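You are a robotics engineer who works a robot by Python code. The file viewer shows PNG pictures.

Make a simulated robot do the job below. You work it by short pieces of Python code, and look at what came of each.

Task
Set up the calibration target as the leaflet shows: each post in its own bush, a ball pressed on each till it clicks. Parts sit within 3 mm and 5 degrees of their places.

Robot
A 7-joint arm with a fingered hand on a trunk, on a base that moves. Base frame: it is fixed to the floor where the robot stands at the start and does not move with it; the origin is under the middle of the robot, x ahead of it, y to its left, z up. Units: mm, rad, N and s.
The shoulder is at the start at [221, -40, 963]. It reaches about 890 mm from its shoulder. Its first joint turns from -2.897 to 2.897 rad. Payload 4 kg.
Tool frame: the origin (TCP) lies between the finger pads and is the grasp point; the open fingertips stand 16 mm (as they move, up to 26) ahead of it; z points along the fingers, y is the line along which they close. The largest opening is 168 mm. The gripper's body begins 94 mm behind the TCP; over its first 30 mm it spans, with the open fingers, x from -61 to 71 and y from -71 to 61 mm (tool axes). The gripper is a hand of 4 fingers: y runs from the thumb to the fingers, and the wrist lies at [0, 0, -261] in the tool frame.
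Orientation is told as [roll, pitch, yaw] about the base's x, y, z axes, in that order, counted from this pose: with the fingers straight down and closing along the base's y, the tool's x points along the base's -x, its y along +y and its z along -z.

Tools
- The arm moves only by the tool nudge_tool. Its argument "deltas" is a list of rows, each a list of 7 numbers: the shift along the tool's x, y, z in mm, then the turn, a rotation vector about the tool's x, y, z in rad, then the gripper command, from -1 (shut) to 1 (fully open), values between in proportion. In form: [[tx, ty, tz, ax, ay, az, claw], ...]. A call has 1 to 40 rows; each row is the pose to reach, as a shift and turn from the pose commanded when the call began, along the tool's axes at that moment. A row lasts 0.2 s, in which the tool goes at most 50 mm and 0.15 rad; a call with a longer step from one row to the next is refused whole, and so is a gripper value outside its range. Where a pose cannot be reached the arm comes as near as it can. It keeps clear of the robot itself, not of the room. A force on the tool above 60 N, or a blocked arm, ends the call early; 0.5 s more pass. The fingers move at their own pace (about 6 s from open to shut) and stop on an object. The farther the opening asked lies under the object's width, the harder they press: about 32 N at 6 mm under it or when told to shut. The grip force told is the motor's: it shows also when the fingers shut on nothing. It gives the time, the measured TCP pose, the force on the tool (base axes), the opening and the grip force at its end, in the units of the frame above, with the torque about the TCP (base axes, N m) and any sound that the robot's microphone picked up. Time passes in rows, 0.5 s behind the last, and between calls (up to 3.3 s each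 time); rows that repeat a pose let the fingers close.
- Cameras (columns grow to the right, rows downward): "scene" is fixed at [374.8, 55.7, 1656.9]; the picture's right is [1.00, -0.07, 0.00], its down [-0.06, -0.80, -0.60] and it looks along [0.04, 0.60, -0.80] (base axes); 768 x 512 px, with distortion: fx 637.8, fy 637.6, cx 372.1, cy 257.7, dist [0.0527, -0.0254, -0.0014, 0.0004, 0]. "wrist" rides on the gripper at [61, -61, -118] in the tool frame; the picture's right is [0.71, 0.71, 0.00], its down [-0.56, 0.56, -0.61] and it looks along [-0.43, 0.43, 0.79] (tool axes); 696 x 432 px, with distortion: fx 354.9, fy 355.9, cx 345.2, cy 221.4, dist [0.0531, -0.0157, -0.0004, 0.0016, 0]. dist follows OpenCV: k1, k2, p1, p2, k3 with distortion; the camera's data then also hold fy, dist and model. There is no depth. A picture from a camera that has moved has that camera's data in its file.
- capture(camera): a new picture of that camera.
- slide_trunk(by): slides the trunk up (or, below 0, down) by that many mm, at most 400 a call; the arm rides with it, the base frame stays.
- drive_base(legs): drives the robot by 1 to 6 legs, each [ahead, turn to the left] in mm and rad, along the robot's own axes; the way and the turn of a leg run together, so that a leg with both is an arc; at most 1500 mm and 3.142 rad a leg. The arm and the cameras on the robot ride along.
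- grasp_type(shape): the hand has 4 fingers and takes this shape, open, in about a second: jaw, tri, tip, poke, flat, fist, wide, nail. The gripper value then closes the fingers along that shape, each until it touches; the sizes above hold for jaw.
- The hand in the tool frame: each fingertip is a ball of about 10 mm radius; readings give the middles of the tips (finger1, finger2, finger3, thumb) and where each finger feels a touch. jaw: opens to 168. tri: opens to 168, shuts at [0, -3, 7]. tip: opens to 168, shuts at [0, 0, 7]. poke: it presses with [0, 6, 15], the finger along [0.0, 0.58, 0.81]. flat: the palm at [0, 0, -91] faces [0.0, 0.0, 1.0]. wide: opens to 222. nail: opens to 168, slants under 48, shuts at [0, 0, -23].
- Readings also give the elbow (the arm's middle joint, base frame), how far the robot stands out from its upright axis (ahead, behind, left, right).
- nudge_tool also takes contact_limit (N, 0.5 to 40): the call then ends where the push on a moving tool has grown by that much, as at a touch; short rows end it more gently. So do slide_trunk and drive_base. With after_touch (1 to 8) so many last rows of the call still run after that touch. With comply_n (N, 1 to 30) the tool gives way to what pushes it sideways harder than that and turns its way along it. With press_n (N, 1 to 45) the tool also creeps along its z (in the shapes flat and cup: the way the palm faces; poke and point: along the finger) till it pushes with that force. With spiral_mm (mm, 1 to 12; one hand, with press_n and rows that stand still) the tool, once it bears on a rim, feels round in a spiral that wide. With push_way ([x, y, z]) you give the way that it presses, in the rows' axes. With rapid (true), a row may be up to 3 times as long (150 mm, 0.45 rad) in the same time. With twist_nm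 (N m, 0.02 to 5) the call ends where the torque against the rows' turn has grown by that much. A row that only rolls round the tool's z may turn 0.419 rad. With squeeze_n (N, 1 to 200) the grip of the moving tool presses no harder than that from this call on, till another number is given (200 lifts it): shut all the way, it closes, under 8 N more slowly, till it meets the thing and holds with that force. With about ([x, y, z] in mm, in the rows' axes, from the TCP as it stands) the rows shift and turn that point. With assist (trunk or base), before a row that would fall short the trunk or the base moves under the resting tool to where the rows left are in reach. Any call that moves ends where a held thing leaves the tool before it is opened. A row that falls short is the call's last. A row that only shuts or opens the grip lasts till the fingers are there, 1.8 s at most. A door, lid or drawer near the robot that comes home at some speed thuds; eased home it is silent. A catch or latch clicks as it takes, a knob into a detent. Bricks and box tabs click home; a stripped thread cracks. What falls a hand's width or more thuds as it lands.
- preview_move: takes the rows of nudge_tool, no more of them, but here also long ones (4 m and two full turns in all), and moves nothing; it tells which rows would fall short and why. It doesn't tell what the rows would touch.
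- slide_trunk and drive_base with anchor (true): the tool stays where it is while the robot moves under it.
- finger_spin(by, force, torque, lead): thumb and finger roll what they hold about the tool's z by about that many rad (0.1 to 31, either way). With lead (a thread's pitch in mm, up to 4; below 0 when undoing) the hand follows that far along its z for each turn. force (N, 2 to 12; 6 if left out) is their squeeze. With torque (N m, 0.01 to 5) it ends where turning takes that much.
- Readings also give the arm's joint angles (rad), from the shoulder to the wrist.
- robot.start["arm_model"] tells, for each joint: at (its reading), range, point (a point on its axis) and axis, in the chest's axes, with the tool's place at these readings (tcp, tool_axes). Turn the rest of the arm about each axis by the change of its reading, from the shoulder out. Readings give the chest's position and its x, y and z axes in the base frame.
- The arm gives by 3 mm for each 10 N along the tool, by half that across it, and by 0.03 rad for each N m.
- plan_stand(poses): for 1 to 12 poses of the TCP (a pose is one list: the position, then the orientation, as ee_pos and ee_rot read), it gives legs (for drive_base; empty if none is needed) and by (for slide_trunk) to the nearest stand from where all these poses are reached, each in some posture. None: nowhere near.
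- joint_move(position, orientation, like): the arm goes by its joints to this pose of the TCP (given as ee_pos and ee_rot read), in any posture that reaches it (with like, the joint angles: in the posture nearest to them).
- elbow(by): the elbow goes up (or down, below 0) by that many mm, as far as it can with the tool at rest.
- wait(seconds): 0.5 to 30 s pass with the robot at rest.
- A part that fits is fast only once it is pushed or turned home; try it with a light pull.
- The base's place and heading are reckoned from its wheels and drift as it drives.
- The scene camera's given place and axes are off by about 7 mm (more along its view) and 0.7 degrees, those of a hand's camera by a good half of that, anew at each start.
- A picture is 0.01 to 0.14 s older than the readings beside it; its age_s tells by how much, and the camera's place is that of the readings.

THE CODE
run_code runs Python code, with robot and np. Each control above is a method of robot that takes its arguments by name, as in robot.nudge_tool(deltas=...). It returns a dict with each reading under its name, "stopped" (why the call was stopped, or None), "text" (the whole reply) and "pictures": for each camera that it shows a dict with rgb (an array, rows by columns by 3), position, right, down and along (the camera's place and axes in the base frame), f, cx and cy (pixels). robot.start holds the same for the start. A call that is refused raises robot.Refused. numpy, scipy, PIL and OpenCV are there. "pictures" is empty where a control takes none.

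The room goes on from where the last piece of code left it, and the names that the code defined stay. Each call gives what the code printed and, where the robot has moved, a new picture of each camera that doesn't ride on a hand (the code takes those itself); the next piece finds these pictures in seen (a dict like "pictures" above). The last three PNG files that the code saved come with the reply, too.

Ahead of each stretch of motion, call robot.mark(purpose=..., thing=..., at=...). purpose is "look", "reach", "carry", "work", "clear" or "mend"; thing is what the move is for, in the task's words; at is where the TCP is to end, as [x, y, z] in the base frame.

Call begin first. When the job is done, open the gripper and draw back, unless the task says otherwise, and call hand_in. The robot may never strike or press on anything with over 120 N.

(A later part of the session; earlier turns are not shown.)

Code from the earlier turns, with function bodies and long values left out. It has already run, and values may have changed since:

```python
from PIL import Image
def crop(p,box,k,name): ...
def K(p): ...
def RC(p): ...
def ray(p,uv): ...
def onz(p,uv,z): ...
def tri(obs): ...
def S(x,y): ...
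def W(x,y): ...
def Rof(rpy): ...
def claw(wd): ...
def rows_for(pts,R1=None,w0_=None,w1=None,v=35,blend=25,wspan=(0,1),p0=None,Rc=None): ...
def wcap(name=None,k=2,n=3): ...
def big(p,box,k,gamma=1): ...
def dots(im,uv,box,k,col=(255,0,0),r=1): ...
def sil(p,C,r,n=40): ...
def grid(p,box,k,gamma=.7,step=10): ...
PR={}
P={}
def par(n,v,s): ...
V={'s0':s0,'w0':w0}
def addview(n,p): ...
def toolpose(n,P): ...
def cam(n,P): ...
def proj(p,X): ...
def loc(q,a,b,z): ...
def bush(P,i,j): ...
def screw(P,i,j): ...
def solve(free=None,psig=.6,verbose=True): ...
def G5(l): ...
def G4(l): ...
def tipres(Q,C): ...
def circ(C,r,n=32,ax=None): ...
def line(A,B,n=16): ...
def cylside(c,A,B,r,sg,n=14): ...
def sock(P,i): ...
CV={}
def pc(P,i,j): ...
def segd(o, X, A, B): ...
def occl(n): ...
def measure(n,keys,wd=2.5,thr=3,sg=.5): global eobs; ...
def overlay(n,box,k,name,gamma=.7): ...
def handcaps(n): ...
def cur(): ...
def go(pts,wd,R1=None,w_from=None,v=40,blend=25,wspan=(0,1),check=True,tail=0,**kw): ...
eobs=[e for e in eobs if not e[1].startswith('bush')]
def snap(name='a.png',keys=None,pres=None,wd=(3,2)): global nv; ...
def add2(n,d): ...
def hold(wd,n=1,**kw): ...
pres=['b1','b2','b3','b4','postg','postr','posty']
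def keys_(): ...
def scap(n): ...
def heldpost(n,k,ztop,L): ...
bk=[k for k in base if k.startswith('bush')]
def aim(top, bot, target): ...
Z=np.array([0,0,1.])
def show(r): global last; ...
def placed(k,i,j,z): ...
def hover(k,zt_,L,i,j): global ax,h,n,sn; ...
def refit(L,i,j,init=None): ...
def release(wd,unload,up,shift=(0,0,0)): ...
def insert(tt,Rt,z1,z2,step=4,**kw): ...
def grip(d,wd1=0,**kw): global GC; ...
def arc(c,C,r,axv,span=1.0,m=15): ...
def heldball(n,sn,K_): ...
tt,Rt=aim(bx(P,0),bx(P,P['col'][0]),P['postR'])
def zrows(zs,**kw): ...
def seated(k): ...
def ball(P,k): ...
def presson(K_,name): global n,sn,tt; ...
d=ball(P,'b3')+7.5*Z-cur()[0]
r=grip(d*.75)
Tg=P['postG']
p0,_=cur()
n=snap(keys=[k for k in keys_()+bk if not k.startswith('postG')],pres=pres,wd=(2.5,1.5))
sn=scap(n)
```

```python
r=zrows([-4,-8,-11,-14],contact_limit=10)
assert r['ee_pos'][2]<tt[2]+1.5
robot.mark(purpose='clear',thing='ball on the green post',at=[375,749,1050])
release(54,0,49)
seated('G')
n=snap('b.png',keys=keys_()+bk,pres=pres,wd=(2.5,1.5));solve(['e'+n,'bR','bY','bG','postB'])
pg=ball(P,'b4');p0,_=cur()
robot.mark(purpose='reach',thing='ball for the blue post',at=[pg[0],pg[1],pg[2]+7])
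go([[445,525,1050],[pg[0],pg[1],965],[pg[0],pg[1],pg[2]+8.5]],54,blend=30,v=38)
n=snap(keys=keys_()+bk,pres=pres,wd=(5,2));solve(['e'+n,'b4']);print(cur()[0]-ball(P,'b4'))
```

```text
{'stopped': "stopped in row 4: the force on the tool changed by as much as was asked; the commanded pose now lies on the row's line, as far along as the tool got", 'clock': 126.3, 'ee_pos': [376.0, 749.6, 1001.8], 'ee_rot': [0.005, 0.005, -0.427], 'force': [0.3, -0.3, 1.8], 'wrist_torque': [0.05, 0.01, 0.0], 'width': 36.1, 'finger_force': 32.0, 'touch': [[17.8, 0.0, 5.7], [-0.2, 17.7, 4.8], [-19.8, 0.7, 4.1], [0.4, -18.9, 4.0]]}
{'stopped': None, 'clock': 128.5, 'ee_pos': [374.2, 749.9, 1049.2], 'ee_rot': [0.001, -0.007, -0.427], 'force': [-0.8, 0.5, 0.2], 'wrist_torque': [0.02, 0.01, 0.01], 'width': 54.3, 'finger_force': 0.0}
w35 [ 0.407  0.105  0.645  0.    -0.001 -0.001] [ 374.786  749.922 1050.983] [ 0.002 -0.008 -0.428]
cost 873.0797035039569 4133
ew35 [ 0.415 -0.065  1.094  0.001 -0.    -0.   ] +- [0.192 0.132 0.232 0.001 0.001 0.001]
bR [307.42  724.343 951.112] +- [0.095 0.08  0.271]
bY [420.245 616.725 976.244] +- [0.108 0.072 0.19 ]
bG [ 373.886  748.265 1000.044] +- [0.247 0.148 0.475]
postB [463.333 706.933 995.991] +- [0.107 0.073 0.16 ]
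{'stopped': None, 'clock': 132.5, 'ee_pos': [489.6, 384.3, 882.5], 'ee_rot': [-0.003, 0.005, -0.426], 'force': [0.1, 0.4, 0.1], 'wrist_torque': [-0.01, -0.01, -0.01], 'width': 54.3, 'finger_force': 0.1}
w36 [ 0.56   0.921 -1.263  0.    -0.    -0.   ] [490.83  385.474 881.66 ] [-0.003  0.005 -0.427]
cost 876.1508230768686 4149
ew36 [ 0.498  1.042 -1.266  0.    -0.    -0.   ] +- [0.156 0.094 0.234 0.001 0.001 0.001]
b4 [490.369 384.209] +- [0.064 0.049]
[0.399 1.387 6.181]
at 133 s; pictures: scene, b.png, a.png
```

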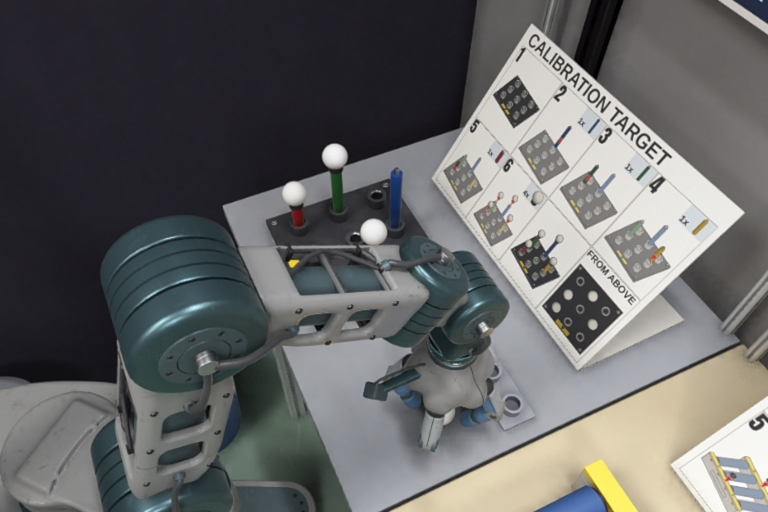

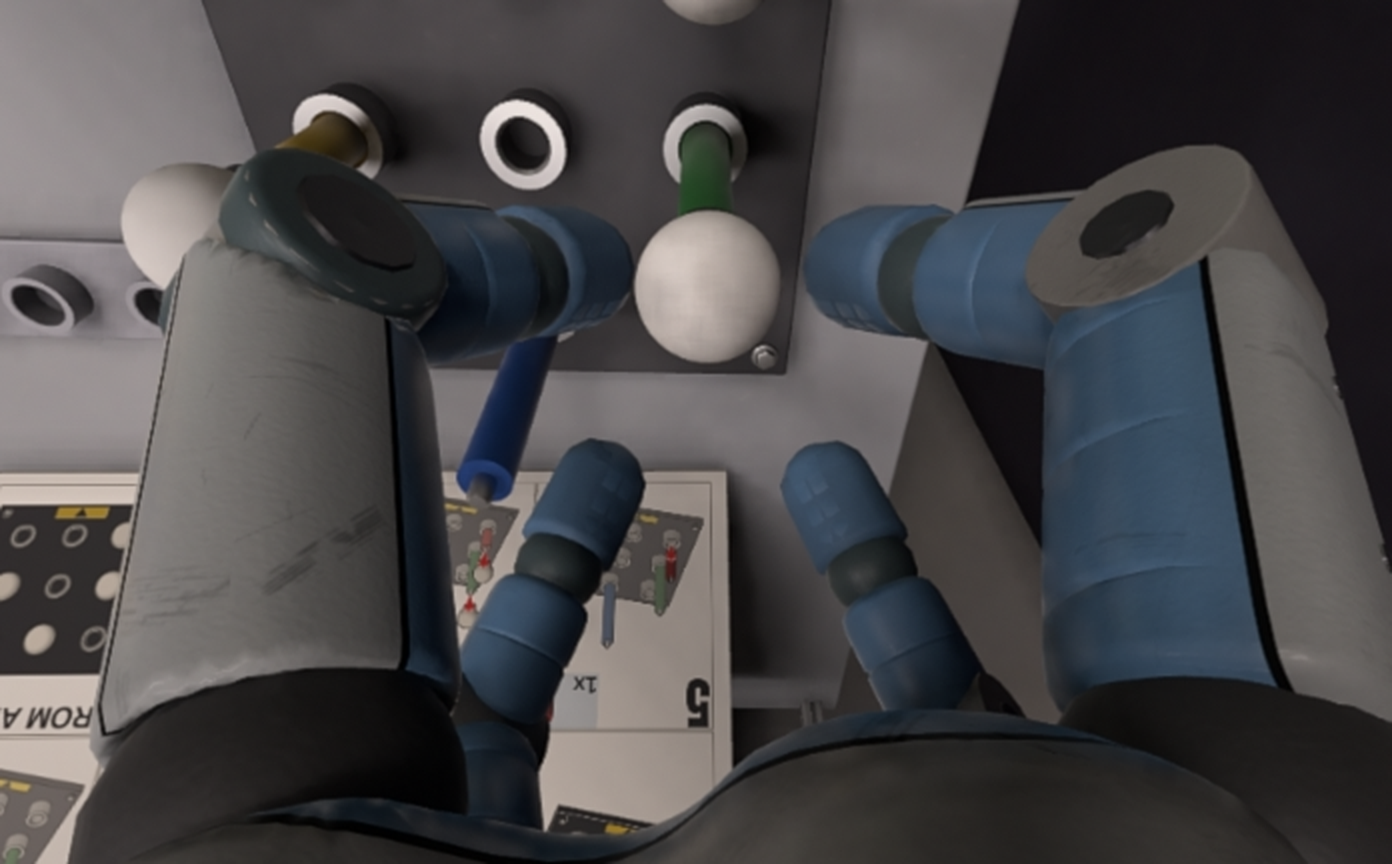

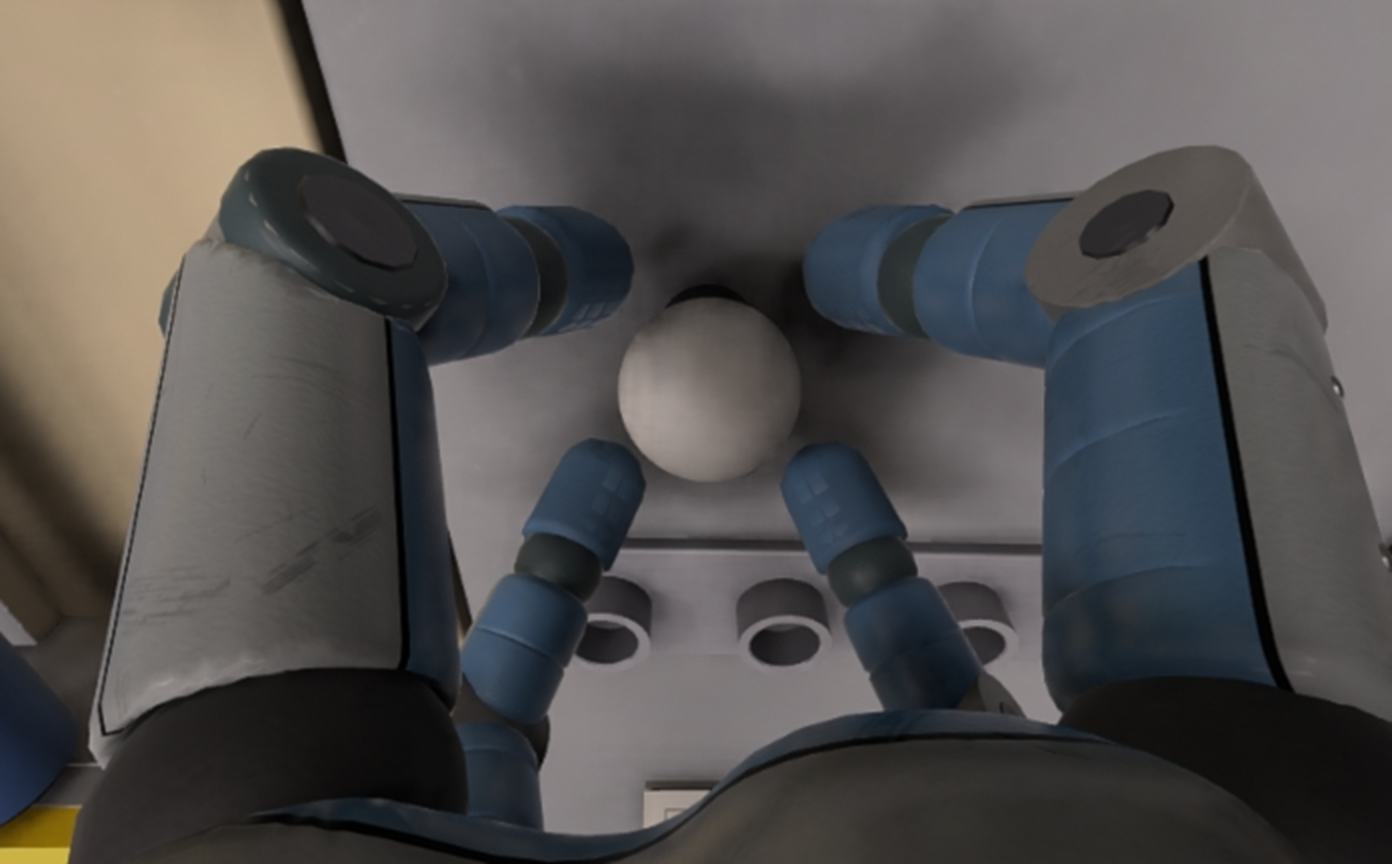

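```python
d=ball(P,'b4')+7.8*Z-cur()[0]
r=grip(d*.75)
assert 33<r['width']<39 and r['finger_force']>15
pres.remove('b4')
Tg=P['postB'];p0,_=cur()
robot.mark(purpose='carry',thing='ball for the blue post',at=[Tg[0],Tg[1],Tg[2]+31])
go([[p0[0],p0[1],970],[479,520,1066],[Tg[0],Tg[1],1068],[Tg[0],Tg[1],Tg[2]+53]],0,blend=30)
n=snap(keys=[k for k in keys_()+bk if not k.startswith('postB')],pres=pres,wd=(2.5,1.5));sn=scap(n)
bx=heldball(n,sn,'postB')
```

```text
{'stopped': None, 'clock': 134.3, 'ee_pos': [490.0, 383.3, 883.4], 'ee_rot': [-0.003, 0.003, -0.426], 'force': [-0.5, -0.6, -0.9], 'mean force': [-0.35, -0.09, -0.05], 'wrist_torque': [-0.03, -0.04, 0.01], 'width': 36.6, 'finger_force': 32.5, 'touch': [[20.7, 1.1, 4.3], [-0.6, 17.7, 5.0], [-17.3, -0.3, 5.3], [1.3, -19.0, 4.2]]}
[[26.3, 0.4, 6.7], [0.2, 24.0, 6.2], [-22.4, 0.4, 5.5], [0.1, -25.7, 4.5]]
{'stopped': None, 'clock': 138.0, 'ee_pos': [462.8, 708.3, 1048.6], 'ee_rot': [-0.005, 0.003, -0.426], 'force': [0.3, -0.4, -0.3], 'wrist_torque': [0.02, 0.04, -0.03], 'width': 36.4, 'finger_force': 32.3, 'touch': [[20.9, 0.4, 4.9], [1.0, 17.5, 4.7], [-17.1, 0.1, 4.9], [1.0, -18.7, 4.3]]}
w37 [-0.182 -0.008  0.143  0.001 -0.002  0.001] [ 462.817  708.311 1049.474] [-0.004  0.    -0.425]
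cost 921.2325300610022 4338
hbw37 [ 2.092 -0.638  5.412 -0.085  0.129] +- [0.128 0.148 0.242 0.008 0.009]
ew37 [ 0.133  0.106  0.044  0.001 -0.001  0.001] +- [0.138 0.112 0.233 0.001 0.001 0.001]
postB [463.284 706.908 996.036] +- [0.096 0.063 0.152]
centre [ 460.949  708.688 1043.968] mouth [ 464.339  710.779 1017.392] post [463.284 706.908 996.036]
at 138 s; pictures: scene, a.png, b.png, c.png
```

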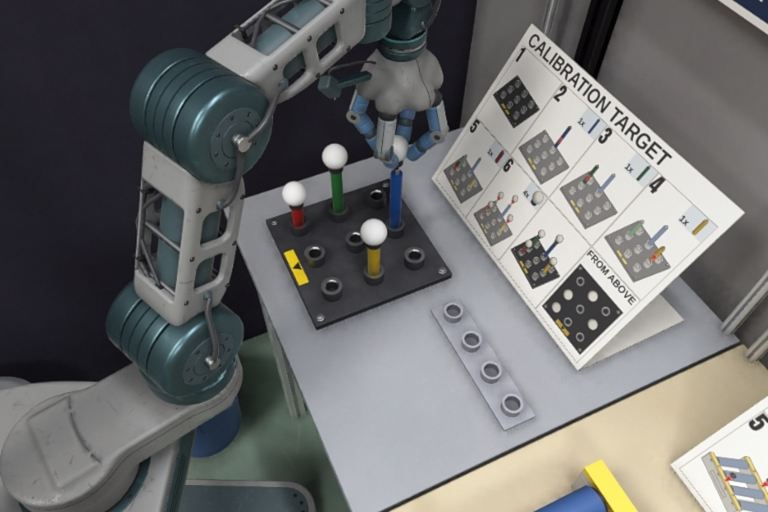

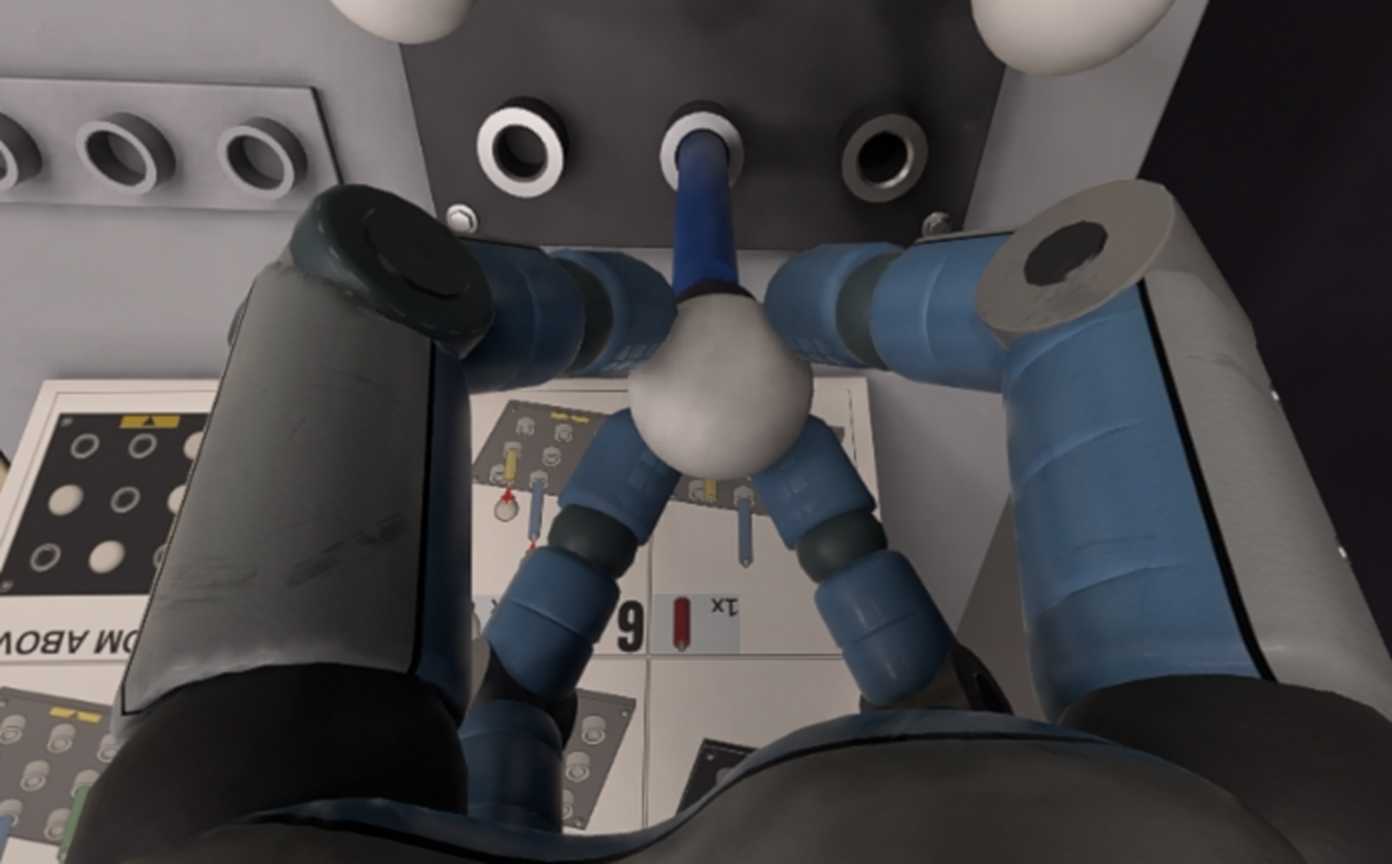

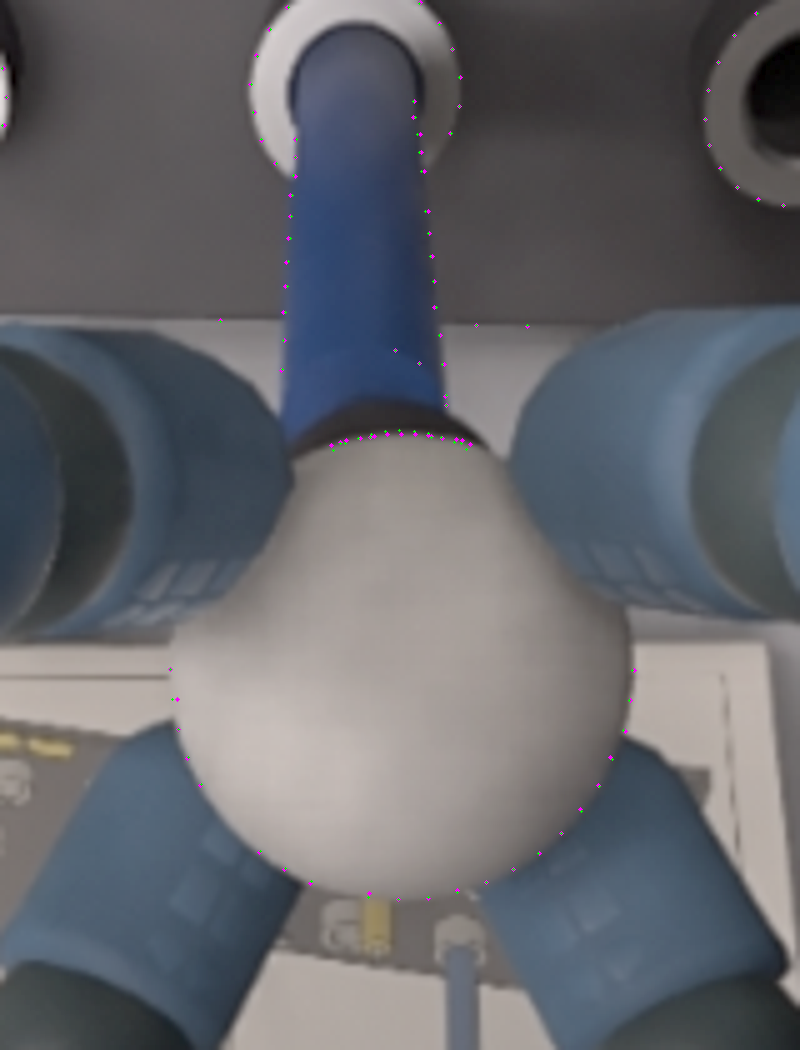

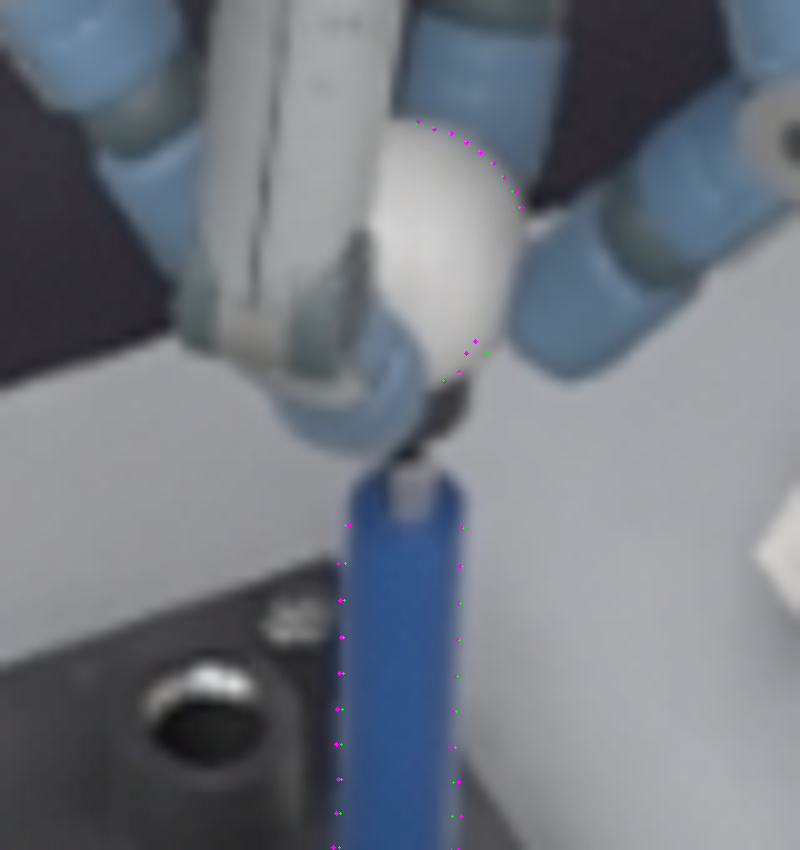

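```python
h='hb'+n;P[h][3:]=0;PR[h][0][:2]=[1.9,-.7]
for wd in(2.5,1.5):
    measure(n,[h,h+'_col'],wd);solve([h,'e'+n])
print('centre',bx(P,0),'mouth',bx(P,P['col'][0]),'post',P['postB'])
overlay(n,(280,100,440,260),6,'b.png')
```

```text
cost 904.9154144741455 4341
hbw37 [ 2.221 -0.787  5.189 -0.017 -0.014] +- [0.125 0.141 0.231 0.006 0.007]
ew37 [ 0.144  0.107  0.026  0.001 -0.001  0.001] +- [0.137 0.108 0.232 0.001 0.001 0.001]
cost 901.3387248707485 4339
hbw37 [ 2.237 -0.861  5.097 -0.016 -0.013] +- [0.125 0.143 0.232 0.007 0.007]
ew37 [ 0.146  0.107  0.022  0.001 -0.001  0.001] +- [0.137 0.108 0.232 0.001 0.001 0.001]
centre [ 460.739  708.546 1044.262] mouth [ 460.922  707.97  1017.705] post [463.284 706.908 996.036]
at 138 s; pictures: b.png
```

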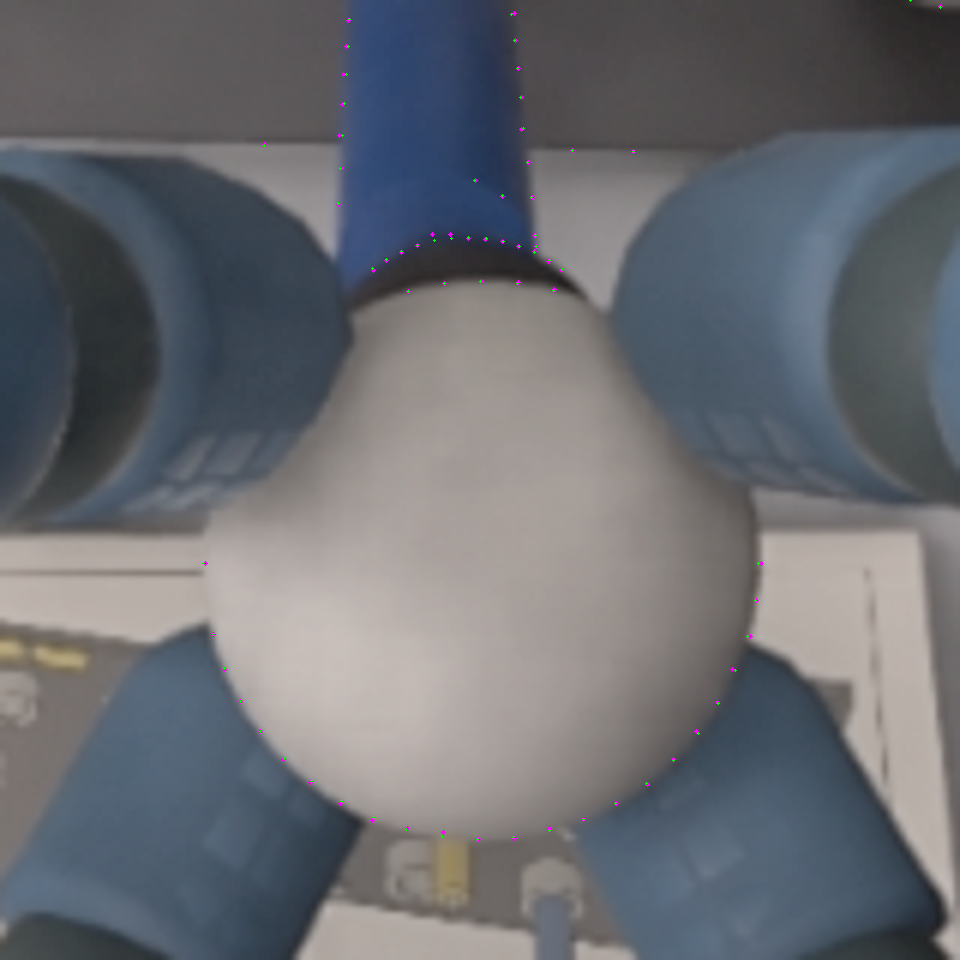

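```python
presson('postB','blue')
```

```text
{'stopped': "stopped in row 11: the force on the tool changed by as much as was asked; the commanded pose now lies on the row's line, as far along as the tool got", 'clock': 140.9, 'ee_pos': [465.6, 705.0, 1028.4], 'ee_rot': [0.018, 0.017, -0.426], 'force': [-1.0, 0.3, 2.8], 'wrist_torque': [-0.06, 0.03, -0.02], 'width': 36.4, 'finger_force': 32.2, 'touch': [[20.5, 0.7, 5.5], [0.0, 18.1, 4.9], [-16.8, -0.1, 4.2], [0.0, -18.8, 4.0]], 'heard': 'snap'}
depth -0.7295719621888566 aim [ 465.726  706.677 1027.67 ]
{'stopped': None, 'clock': 142.1, 'ee_pos': [466.5, 706.6, 1038.6], 'ee_rot': [0.018, 0.016, -0.426], 'force': [-0.4, 0.2, -2.7], 'wrist_torque': [-0.04, 0.04, 0.02], 'width': 36.5, 'finger_force': 31.5, 'touch': [[21.2, 0.4, 5.3], [0.1, 17.8, 4.8], [-16.4, -0.1, 4.9], [0.2, -18.4, 3.9]]}
w38 [-0.174 -0.073 -0.276  0.001 -0.001  0.001] [ 466.509  705.794 1038.068] [ 0.018  0.016 -0.426]
[ 0.783 -0.883 10.398]
at 142 s; pictures: scene, a.png, b.png
```

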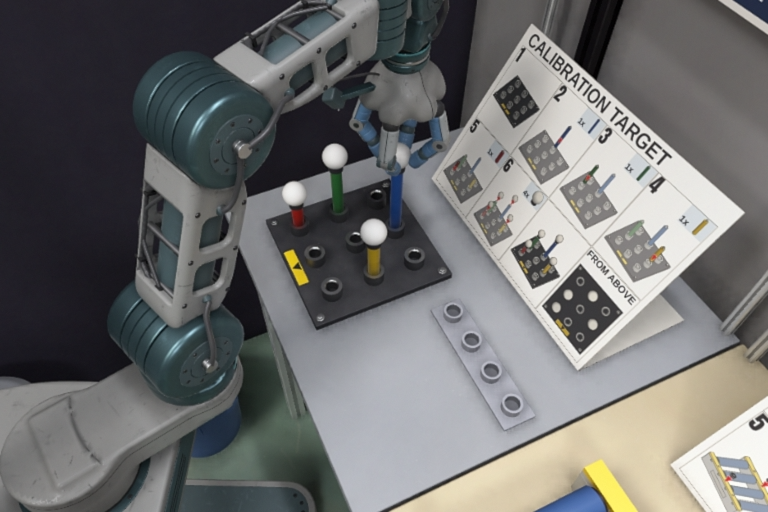

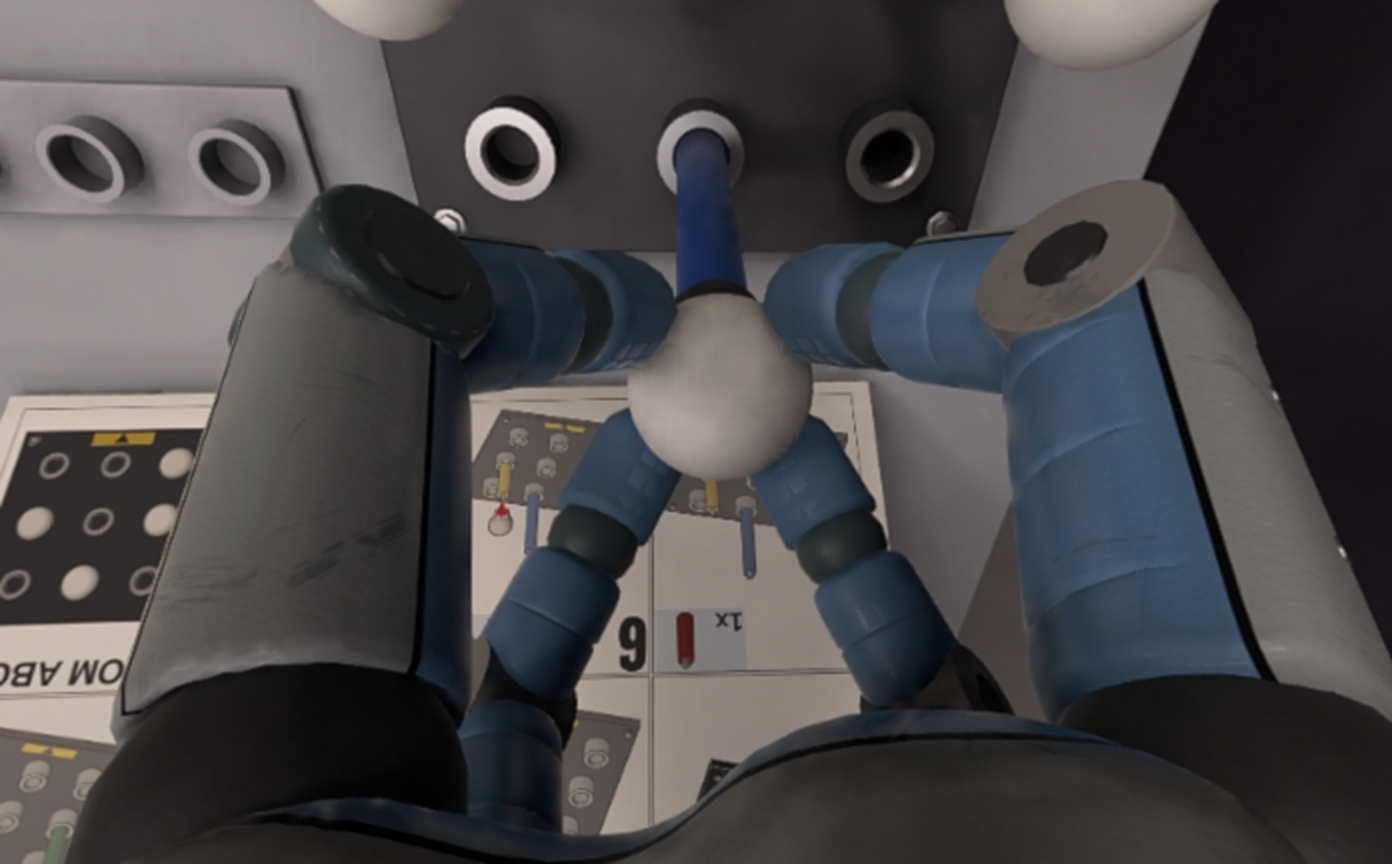

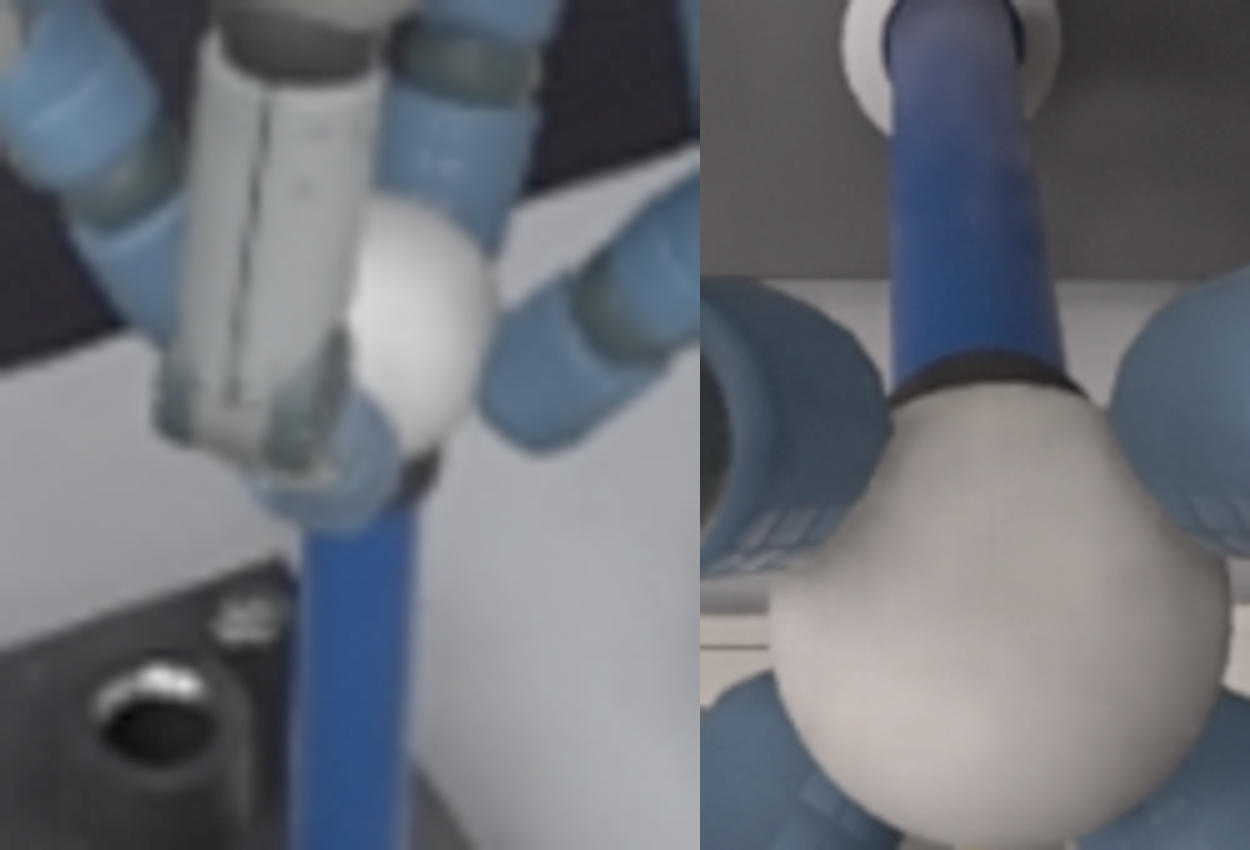

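```python
r=zrows([-4,-8,-11,-14],contact_limit=10)
assert r['ee_pos'][2]<tt[2]+2
robot.mark(purpose='clear',thing='calibration target',at=[275,650,1160])
release(56,0,52,[-2,0,0])
seated('B')
n=snap(None,keys=keys_()+bk,pres=pres,wd=(2.5,1.5))
go([[430,697,1125],[275,650,1160]],168,w_from=56,blend=30,v=36)
n=snap(keys=keys_()+bk,pres=pres,wd=(3,1.5));sn=scap(n)
BK=['bR','bY','bG','bB']
par('rr',[18.7],[.5])
for kk in BK: CV[kk]=lambda P,c,kk=kk:sil(c,P[kk],P['rr'][0],36)
eobs=[(e[0],e[1],CV[e[1]],*e[3:]) if e[1] in BK else e for e in eobs]
for wd in(3,1.5):
    measure(sn,BK,wd);measure(n,BK,wd);solve(BK+['rr','e'+n],verbose=wd<2)
for k,q in zip('RYGB',((-1,1),(0,-1),(0,1),(1,0))):
    ideal=np.r_[bush(P,*q)[:2],P['post'+k][2]+P['col'][0]];print(k,(P['b'+k]-ideal).round(1))
crop(V[sn],(240,100,480,340),5,'b.png')
```

```text
{'stopped': None, 'clock': 143.3, 'ee_pos': [465.8, 705.3, 1029.4], 'ee_rot': [0.021, 0.014, -0.427], 'force': [-0.5, 1.4, 7.0], 'wrist_torque': [-0.01, 0.05, -0.03], 'width': 36.6, 'finger_force': 31.6, 'touch': [[19.7, 0.5, 5.0], [0.0, 17.9, 5.0], [-17.1, -0.2, 4.8], [-0.2, -18.5, 4.4]]}
{'stopped': None, 'clock': 146.4, 'ee_pos': [463.0, 707.1, 1076.4], 'ee_rot': [0.002, 0.001, -0.427], 'force': [0.0, 0.3, 0.4], 'wrist_torque': [-0.02, 0.01, -0.01], 'width': 58.4, 'finger_force': 0.1}
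w39 [ 0.006 -0.891 -0.204 -0.001 -0.004  0.001] [ 463.054  706.112 1076.434] [ 0.002 -0.003 -0.426]
{'stopped': None, 'clock': 148.7, 'ee_pos': [276.9, 649.2, 1161.0], 'ee_rot': [-0.005, 0.004, -0.429], 'force': [0.5, 0.4, 0.5], 'wrist_torque': [0.0, 0.04, -0.03], 'width': 168.1, 'finger_force': 0.0}
w40 [ 1.294  0.712  1.391 -0.    -0.002 -0.   ] [ 278.001  650.218 1163.065] [-0.005  0.002 -0.43 ]
cost 1104.8256163293538 5094
bR [307.786 724.331 950.07 ] +- [0.076 0.08  0.212]
bY [421.373 617.114 973.916] +- [0.107 0.074 0.205]
bG [374.344 748.508 998.754] +- [0.07  0.073 0.175]
bB [ 463.318  707.047 1022.91 ] +- [0.118 0.084 0.214]
rr [18.664] +- [0.021]
ew40 [ 1.249  0.558  1.063  0.    -0.002  0.   ] +- [0.186 0.188 0.201 0.001 0.001 0.001]
R [-1.3 -0.9  2.3]
Y [-0.6 -0.5  0.7]
G [-0.4 -0.4  1.5]
B [-0.7  0.1  0.3]
at 149 s; pictures: scene, a.png, b.png
```

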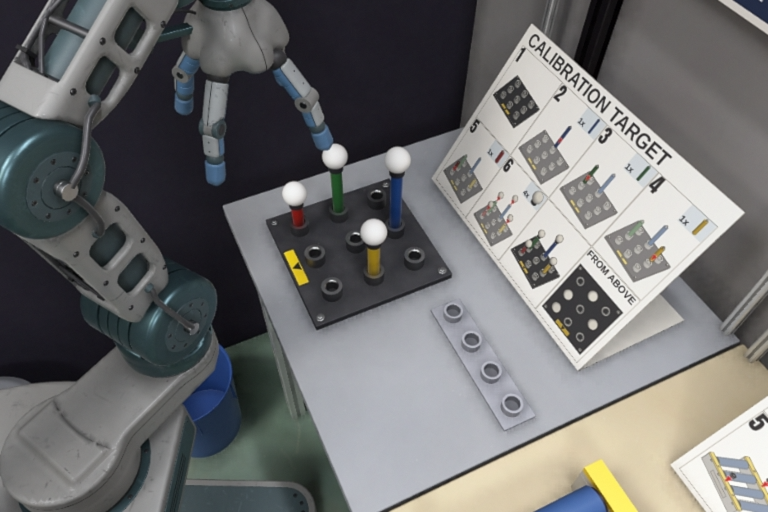

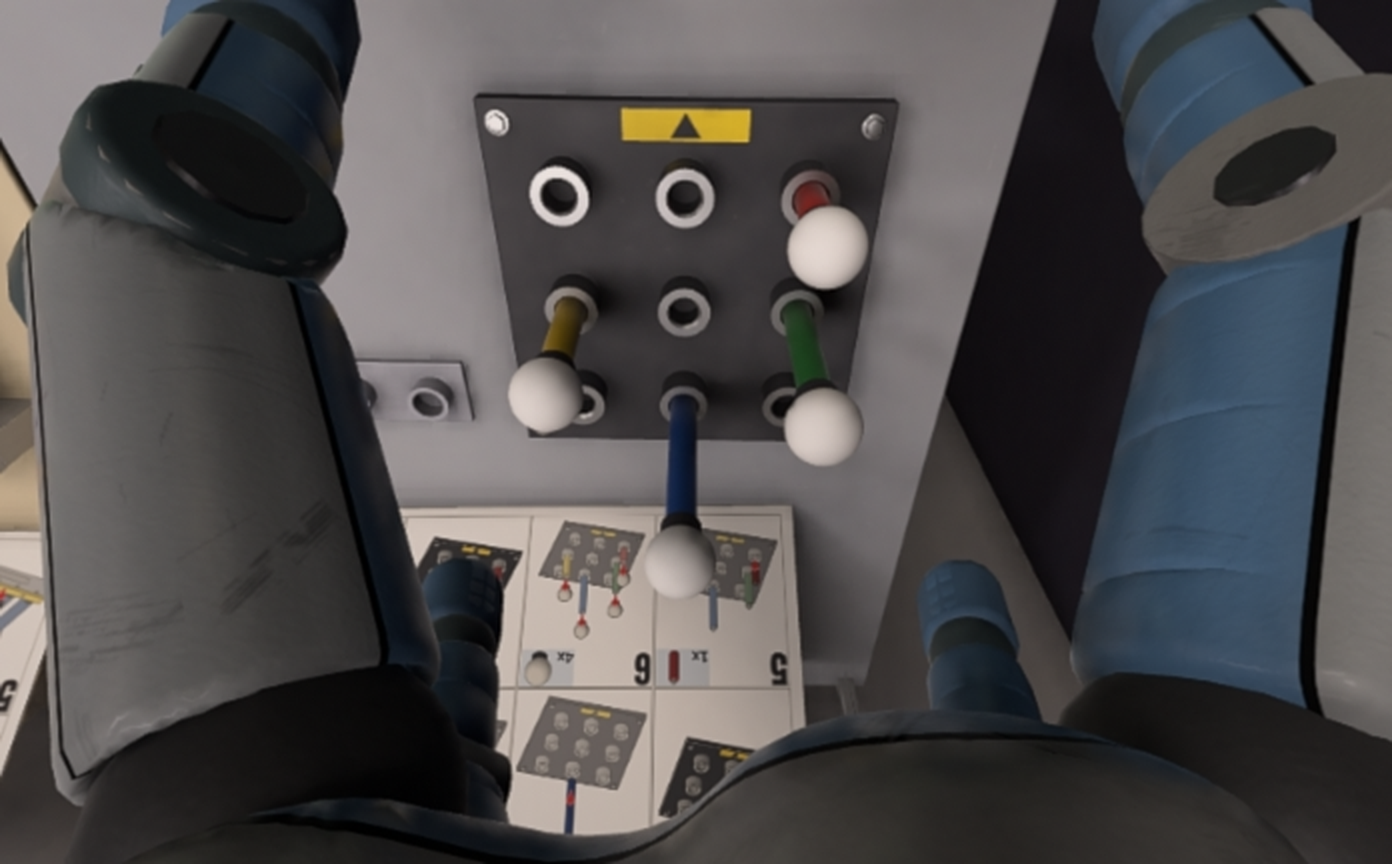

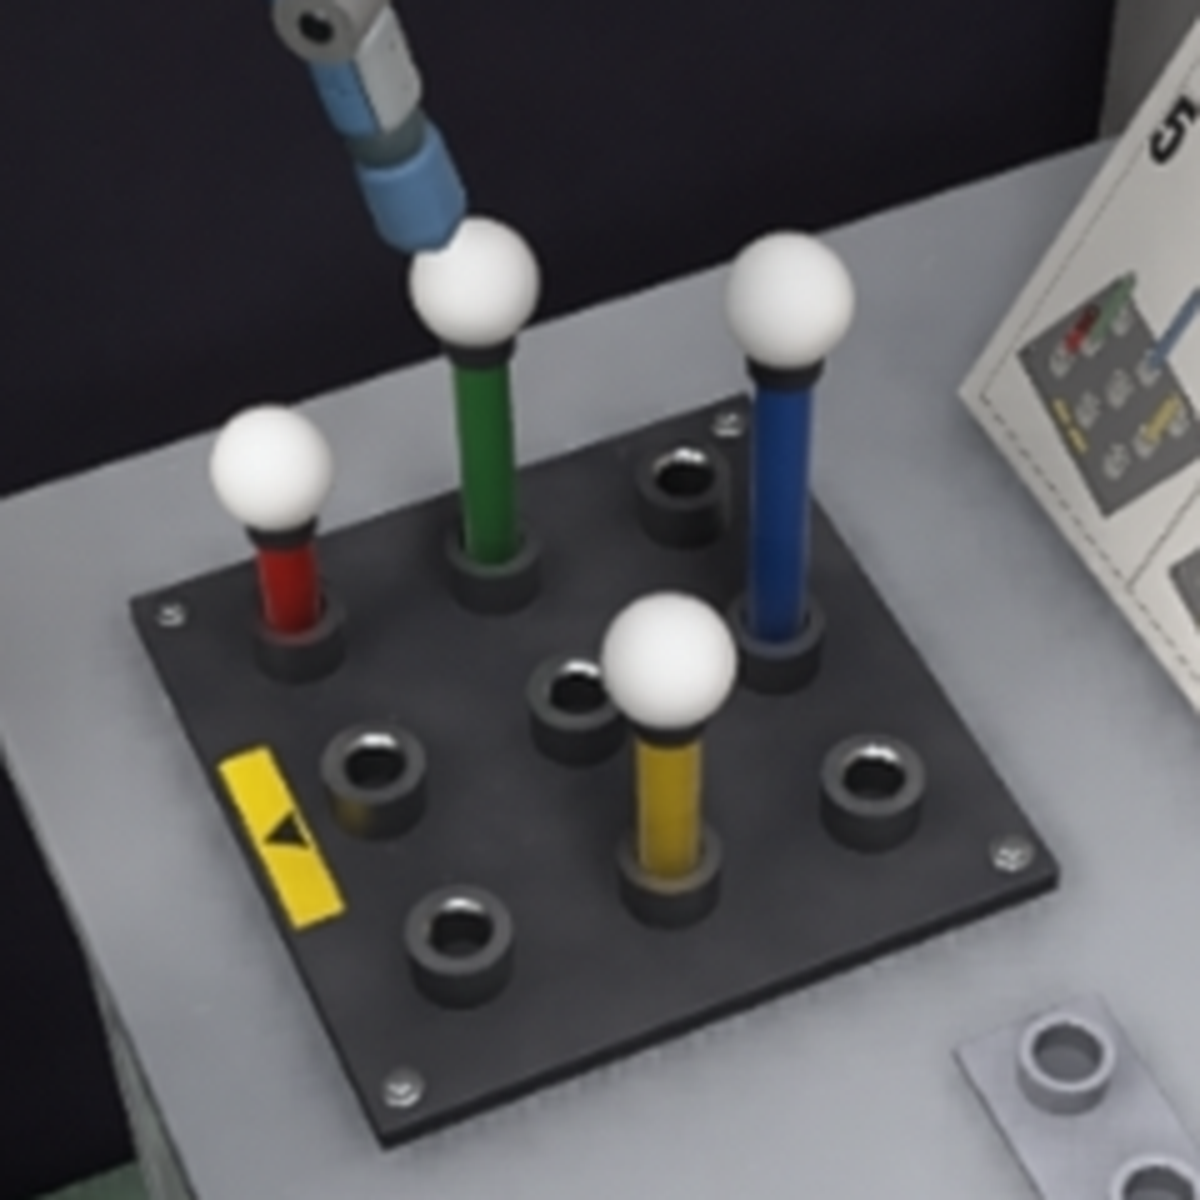

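```python
for k,q in zip('RYGB',((-1,1),(0,-1),(0,1),(1,0))):
    ideal=np.r_[bush(P,*q)[:2],P['post'+k][2]+P['col'][0]];A=np.zeros((3,3));b=np.zeros(3)
    for e in eobs:
        if e[1]=='b'+k and len(e[3])>=22:
            c=cam(e[0],P);D=np.array([ray(c,m) for m in e[4]]);w_=np.ones(len(D))
            for it in range(8):
                x=np.linalg.lstsq(D*w_[:,None],w_,rcond=None)[0];rs=D@x-1;w_=1/np.sqrt(1+(rs/(1.5*np.median(abs(rs))))**2)
            d=x/np.linalg.norm(x);L=np.linalg.norm(ideal-c['position'])
            print(' ',k,e[0],len(D),'miss %.2f'%np.linalg.norm(np.cross(ideal-c['position'],d)),'radius %.2f'%(L*np.sqrt(1-1/(x@x))))
            M=np.eye(3)-np.outer(d,d);A+=M;b+=M@c['position']
    print(k,(np.linalg.solve(A,b)-ideal).round(1))
```

```text
R w27 30 miss 0.23 radius 18.93
  R s40 35 miss 1.67 radius 18.01
  R w40 36 miss 0.29 radius 18.92
R [-1.1 -0.8  1.9]
  Y w31 30 miss 0.39 radius 18.89
  Y s40 36 miss 0.58 radius 18.95
  Y w40 35 miss 0.29 radius 18.83
Y [-0.2 -0.2 -0.4]
  G w35 32 miss 0.37 radius 18.83
  G s40 30 miss 0.71 radius 19.11
  G w40 32 miss 0.27 radius 18.85
G [-0.4 -0.3  1.1]
  B w39 22 miss 0.56 radius 18.65
  B s40 27 miss 0.62 radius 18.93
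  B w40 31 miss 0.39 radius 18.66
B [-0.6  0.1  0.4]
at 149 s; pictures: none, as the robot has not moved
```

```python
c=cam(sn,P);g=c['rgb'].astype(float).mean(2);out=[]
for k,q in zip('RYGB',((-1,1),(0,-1),(0,1),(1,0))):
    ideal=np.r_[bush(P,*q)[:2],P['post'+k][2]+P['col'][0]];u,v=proj(c,ideal)[0].astype(int);box=(u-18,v-18,u+18,v+18)
    im=big(c,box,10).copy();dots(im,proj(c,sil(c,ideal,18.9,40)),box,10,(255,0,0),2)
    for e in eobs:
        if e[0]==sn and e[1]=='b'+k: dots(im,e[4],box,10,(0,200,0),2)
    out.append(im)
Image.fromarray(np.hstack(out)).save('a.png')
```

```text
at 149 s; pictures: a.png
```

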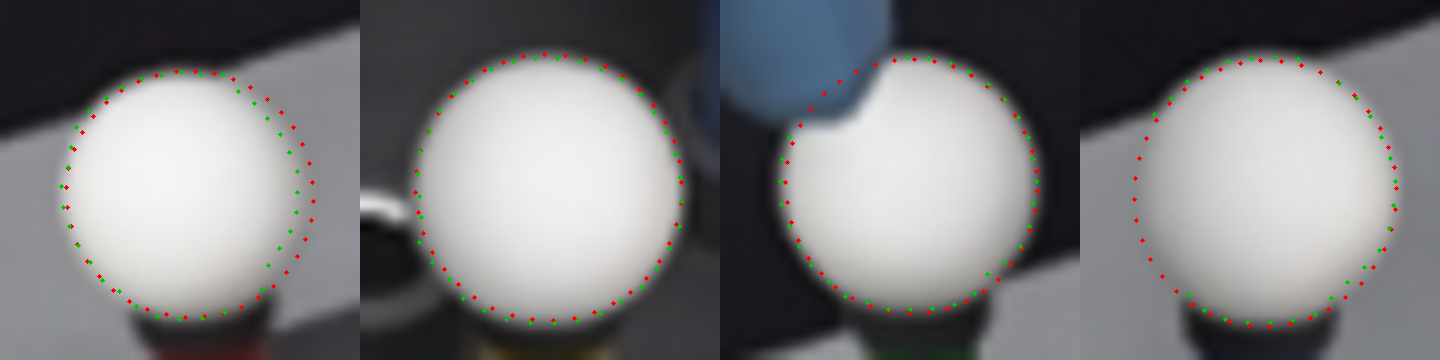

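Request:
hand_in()

```text
Handed in.
```

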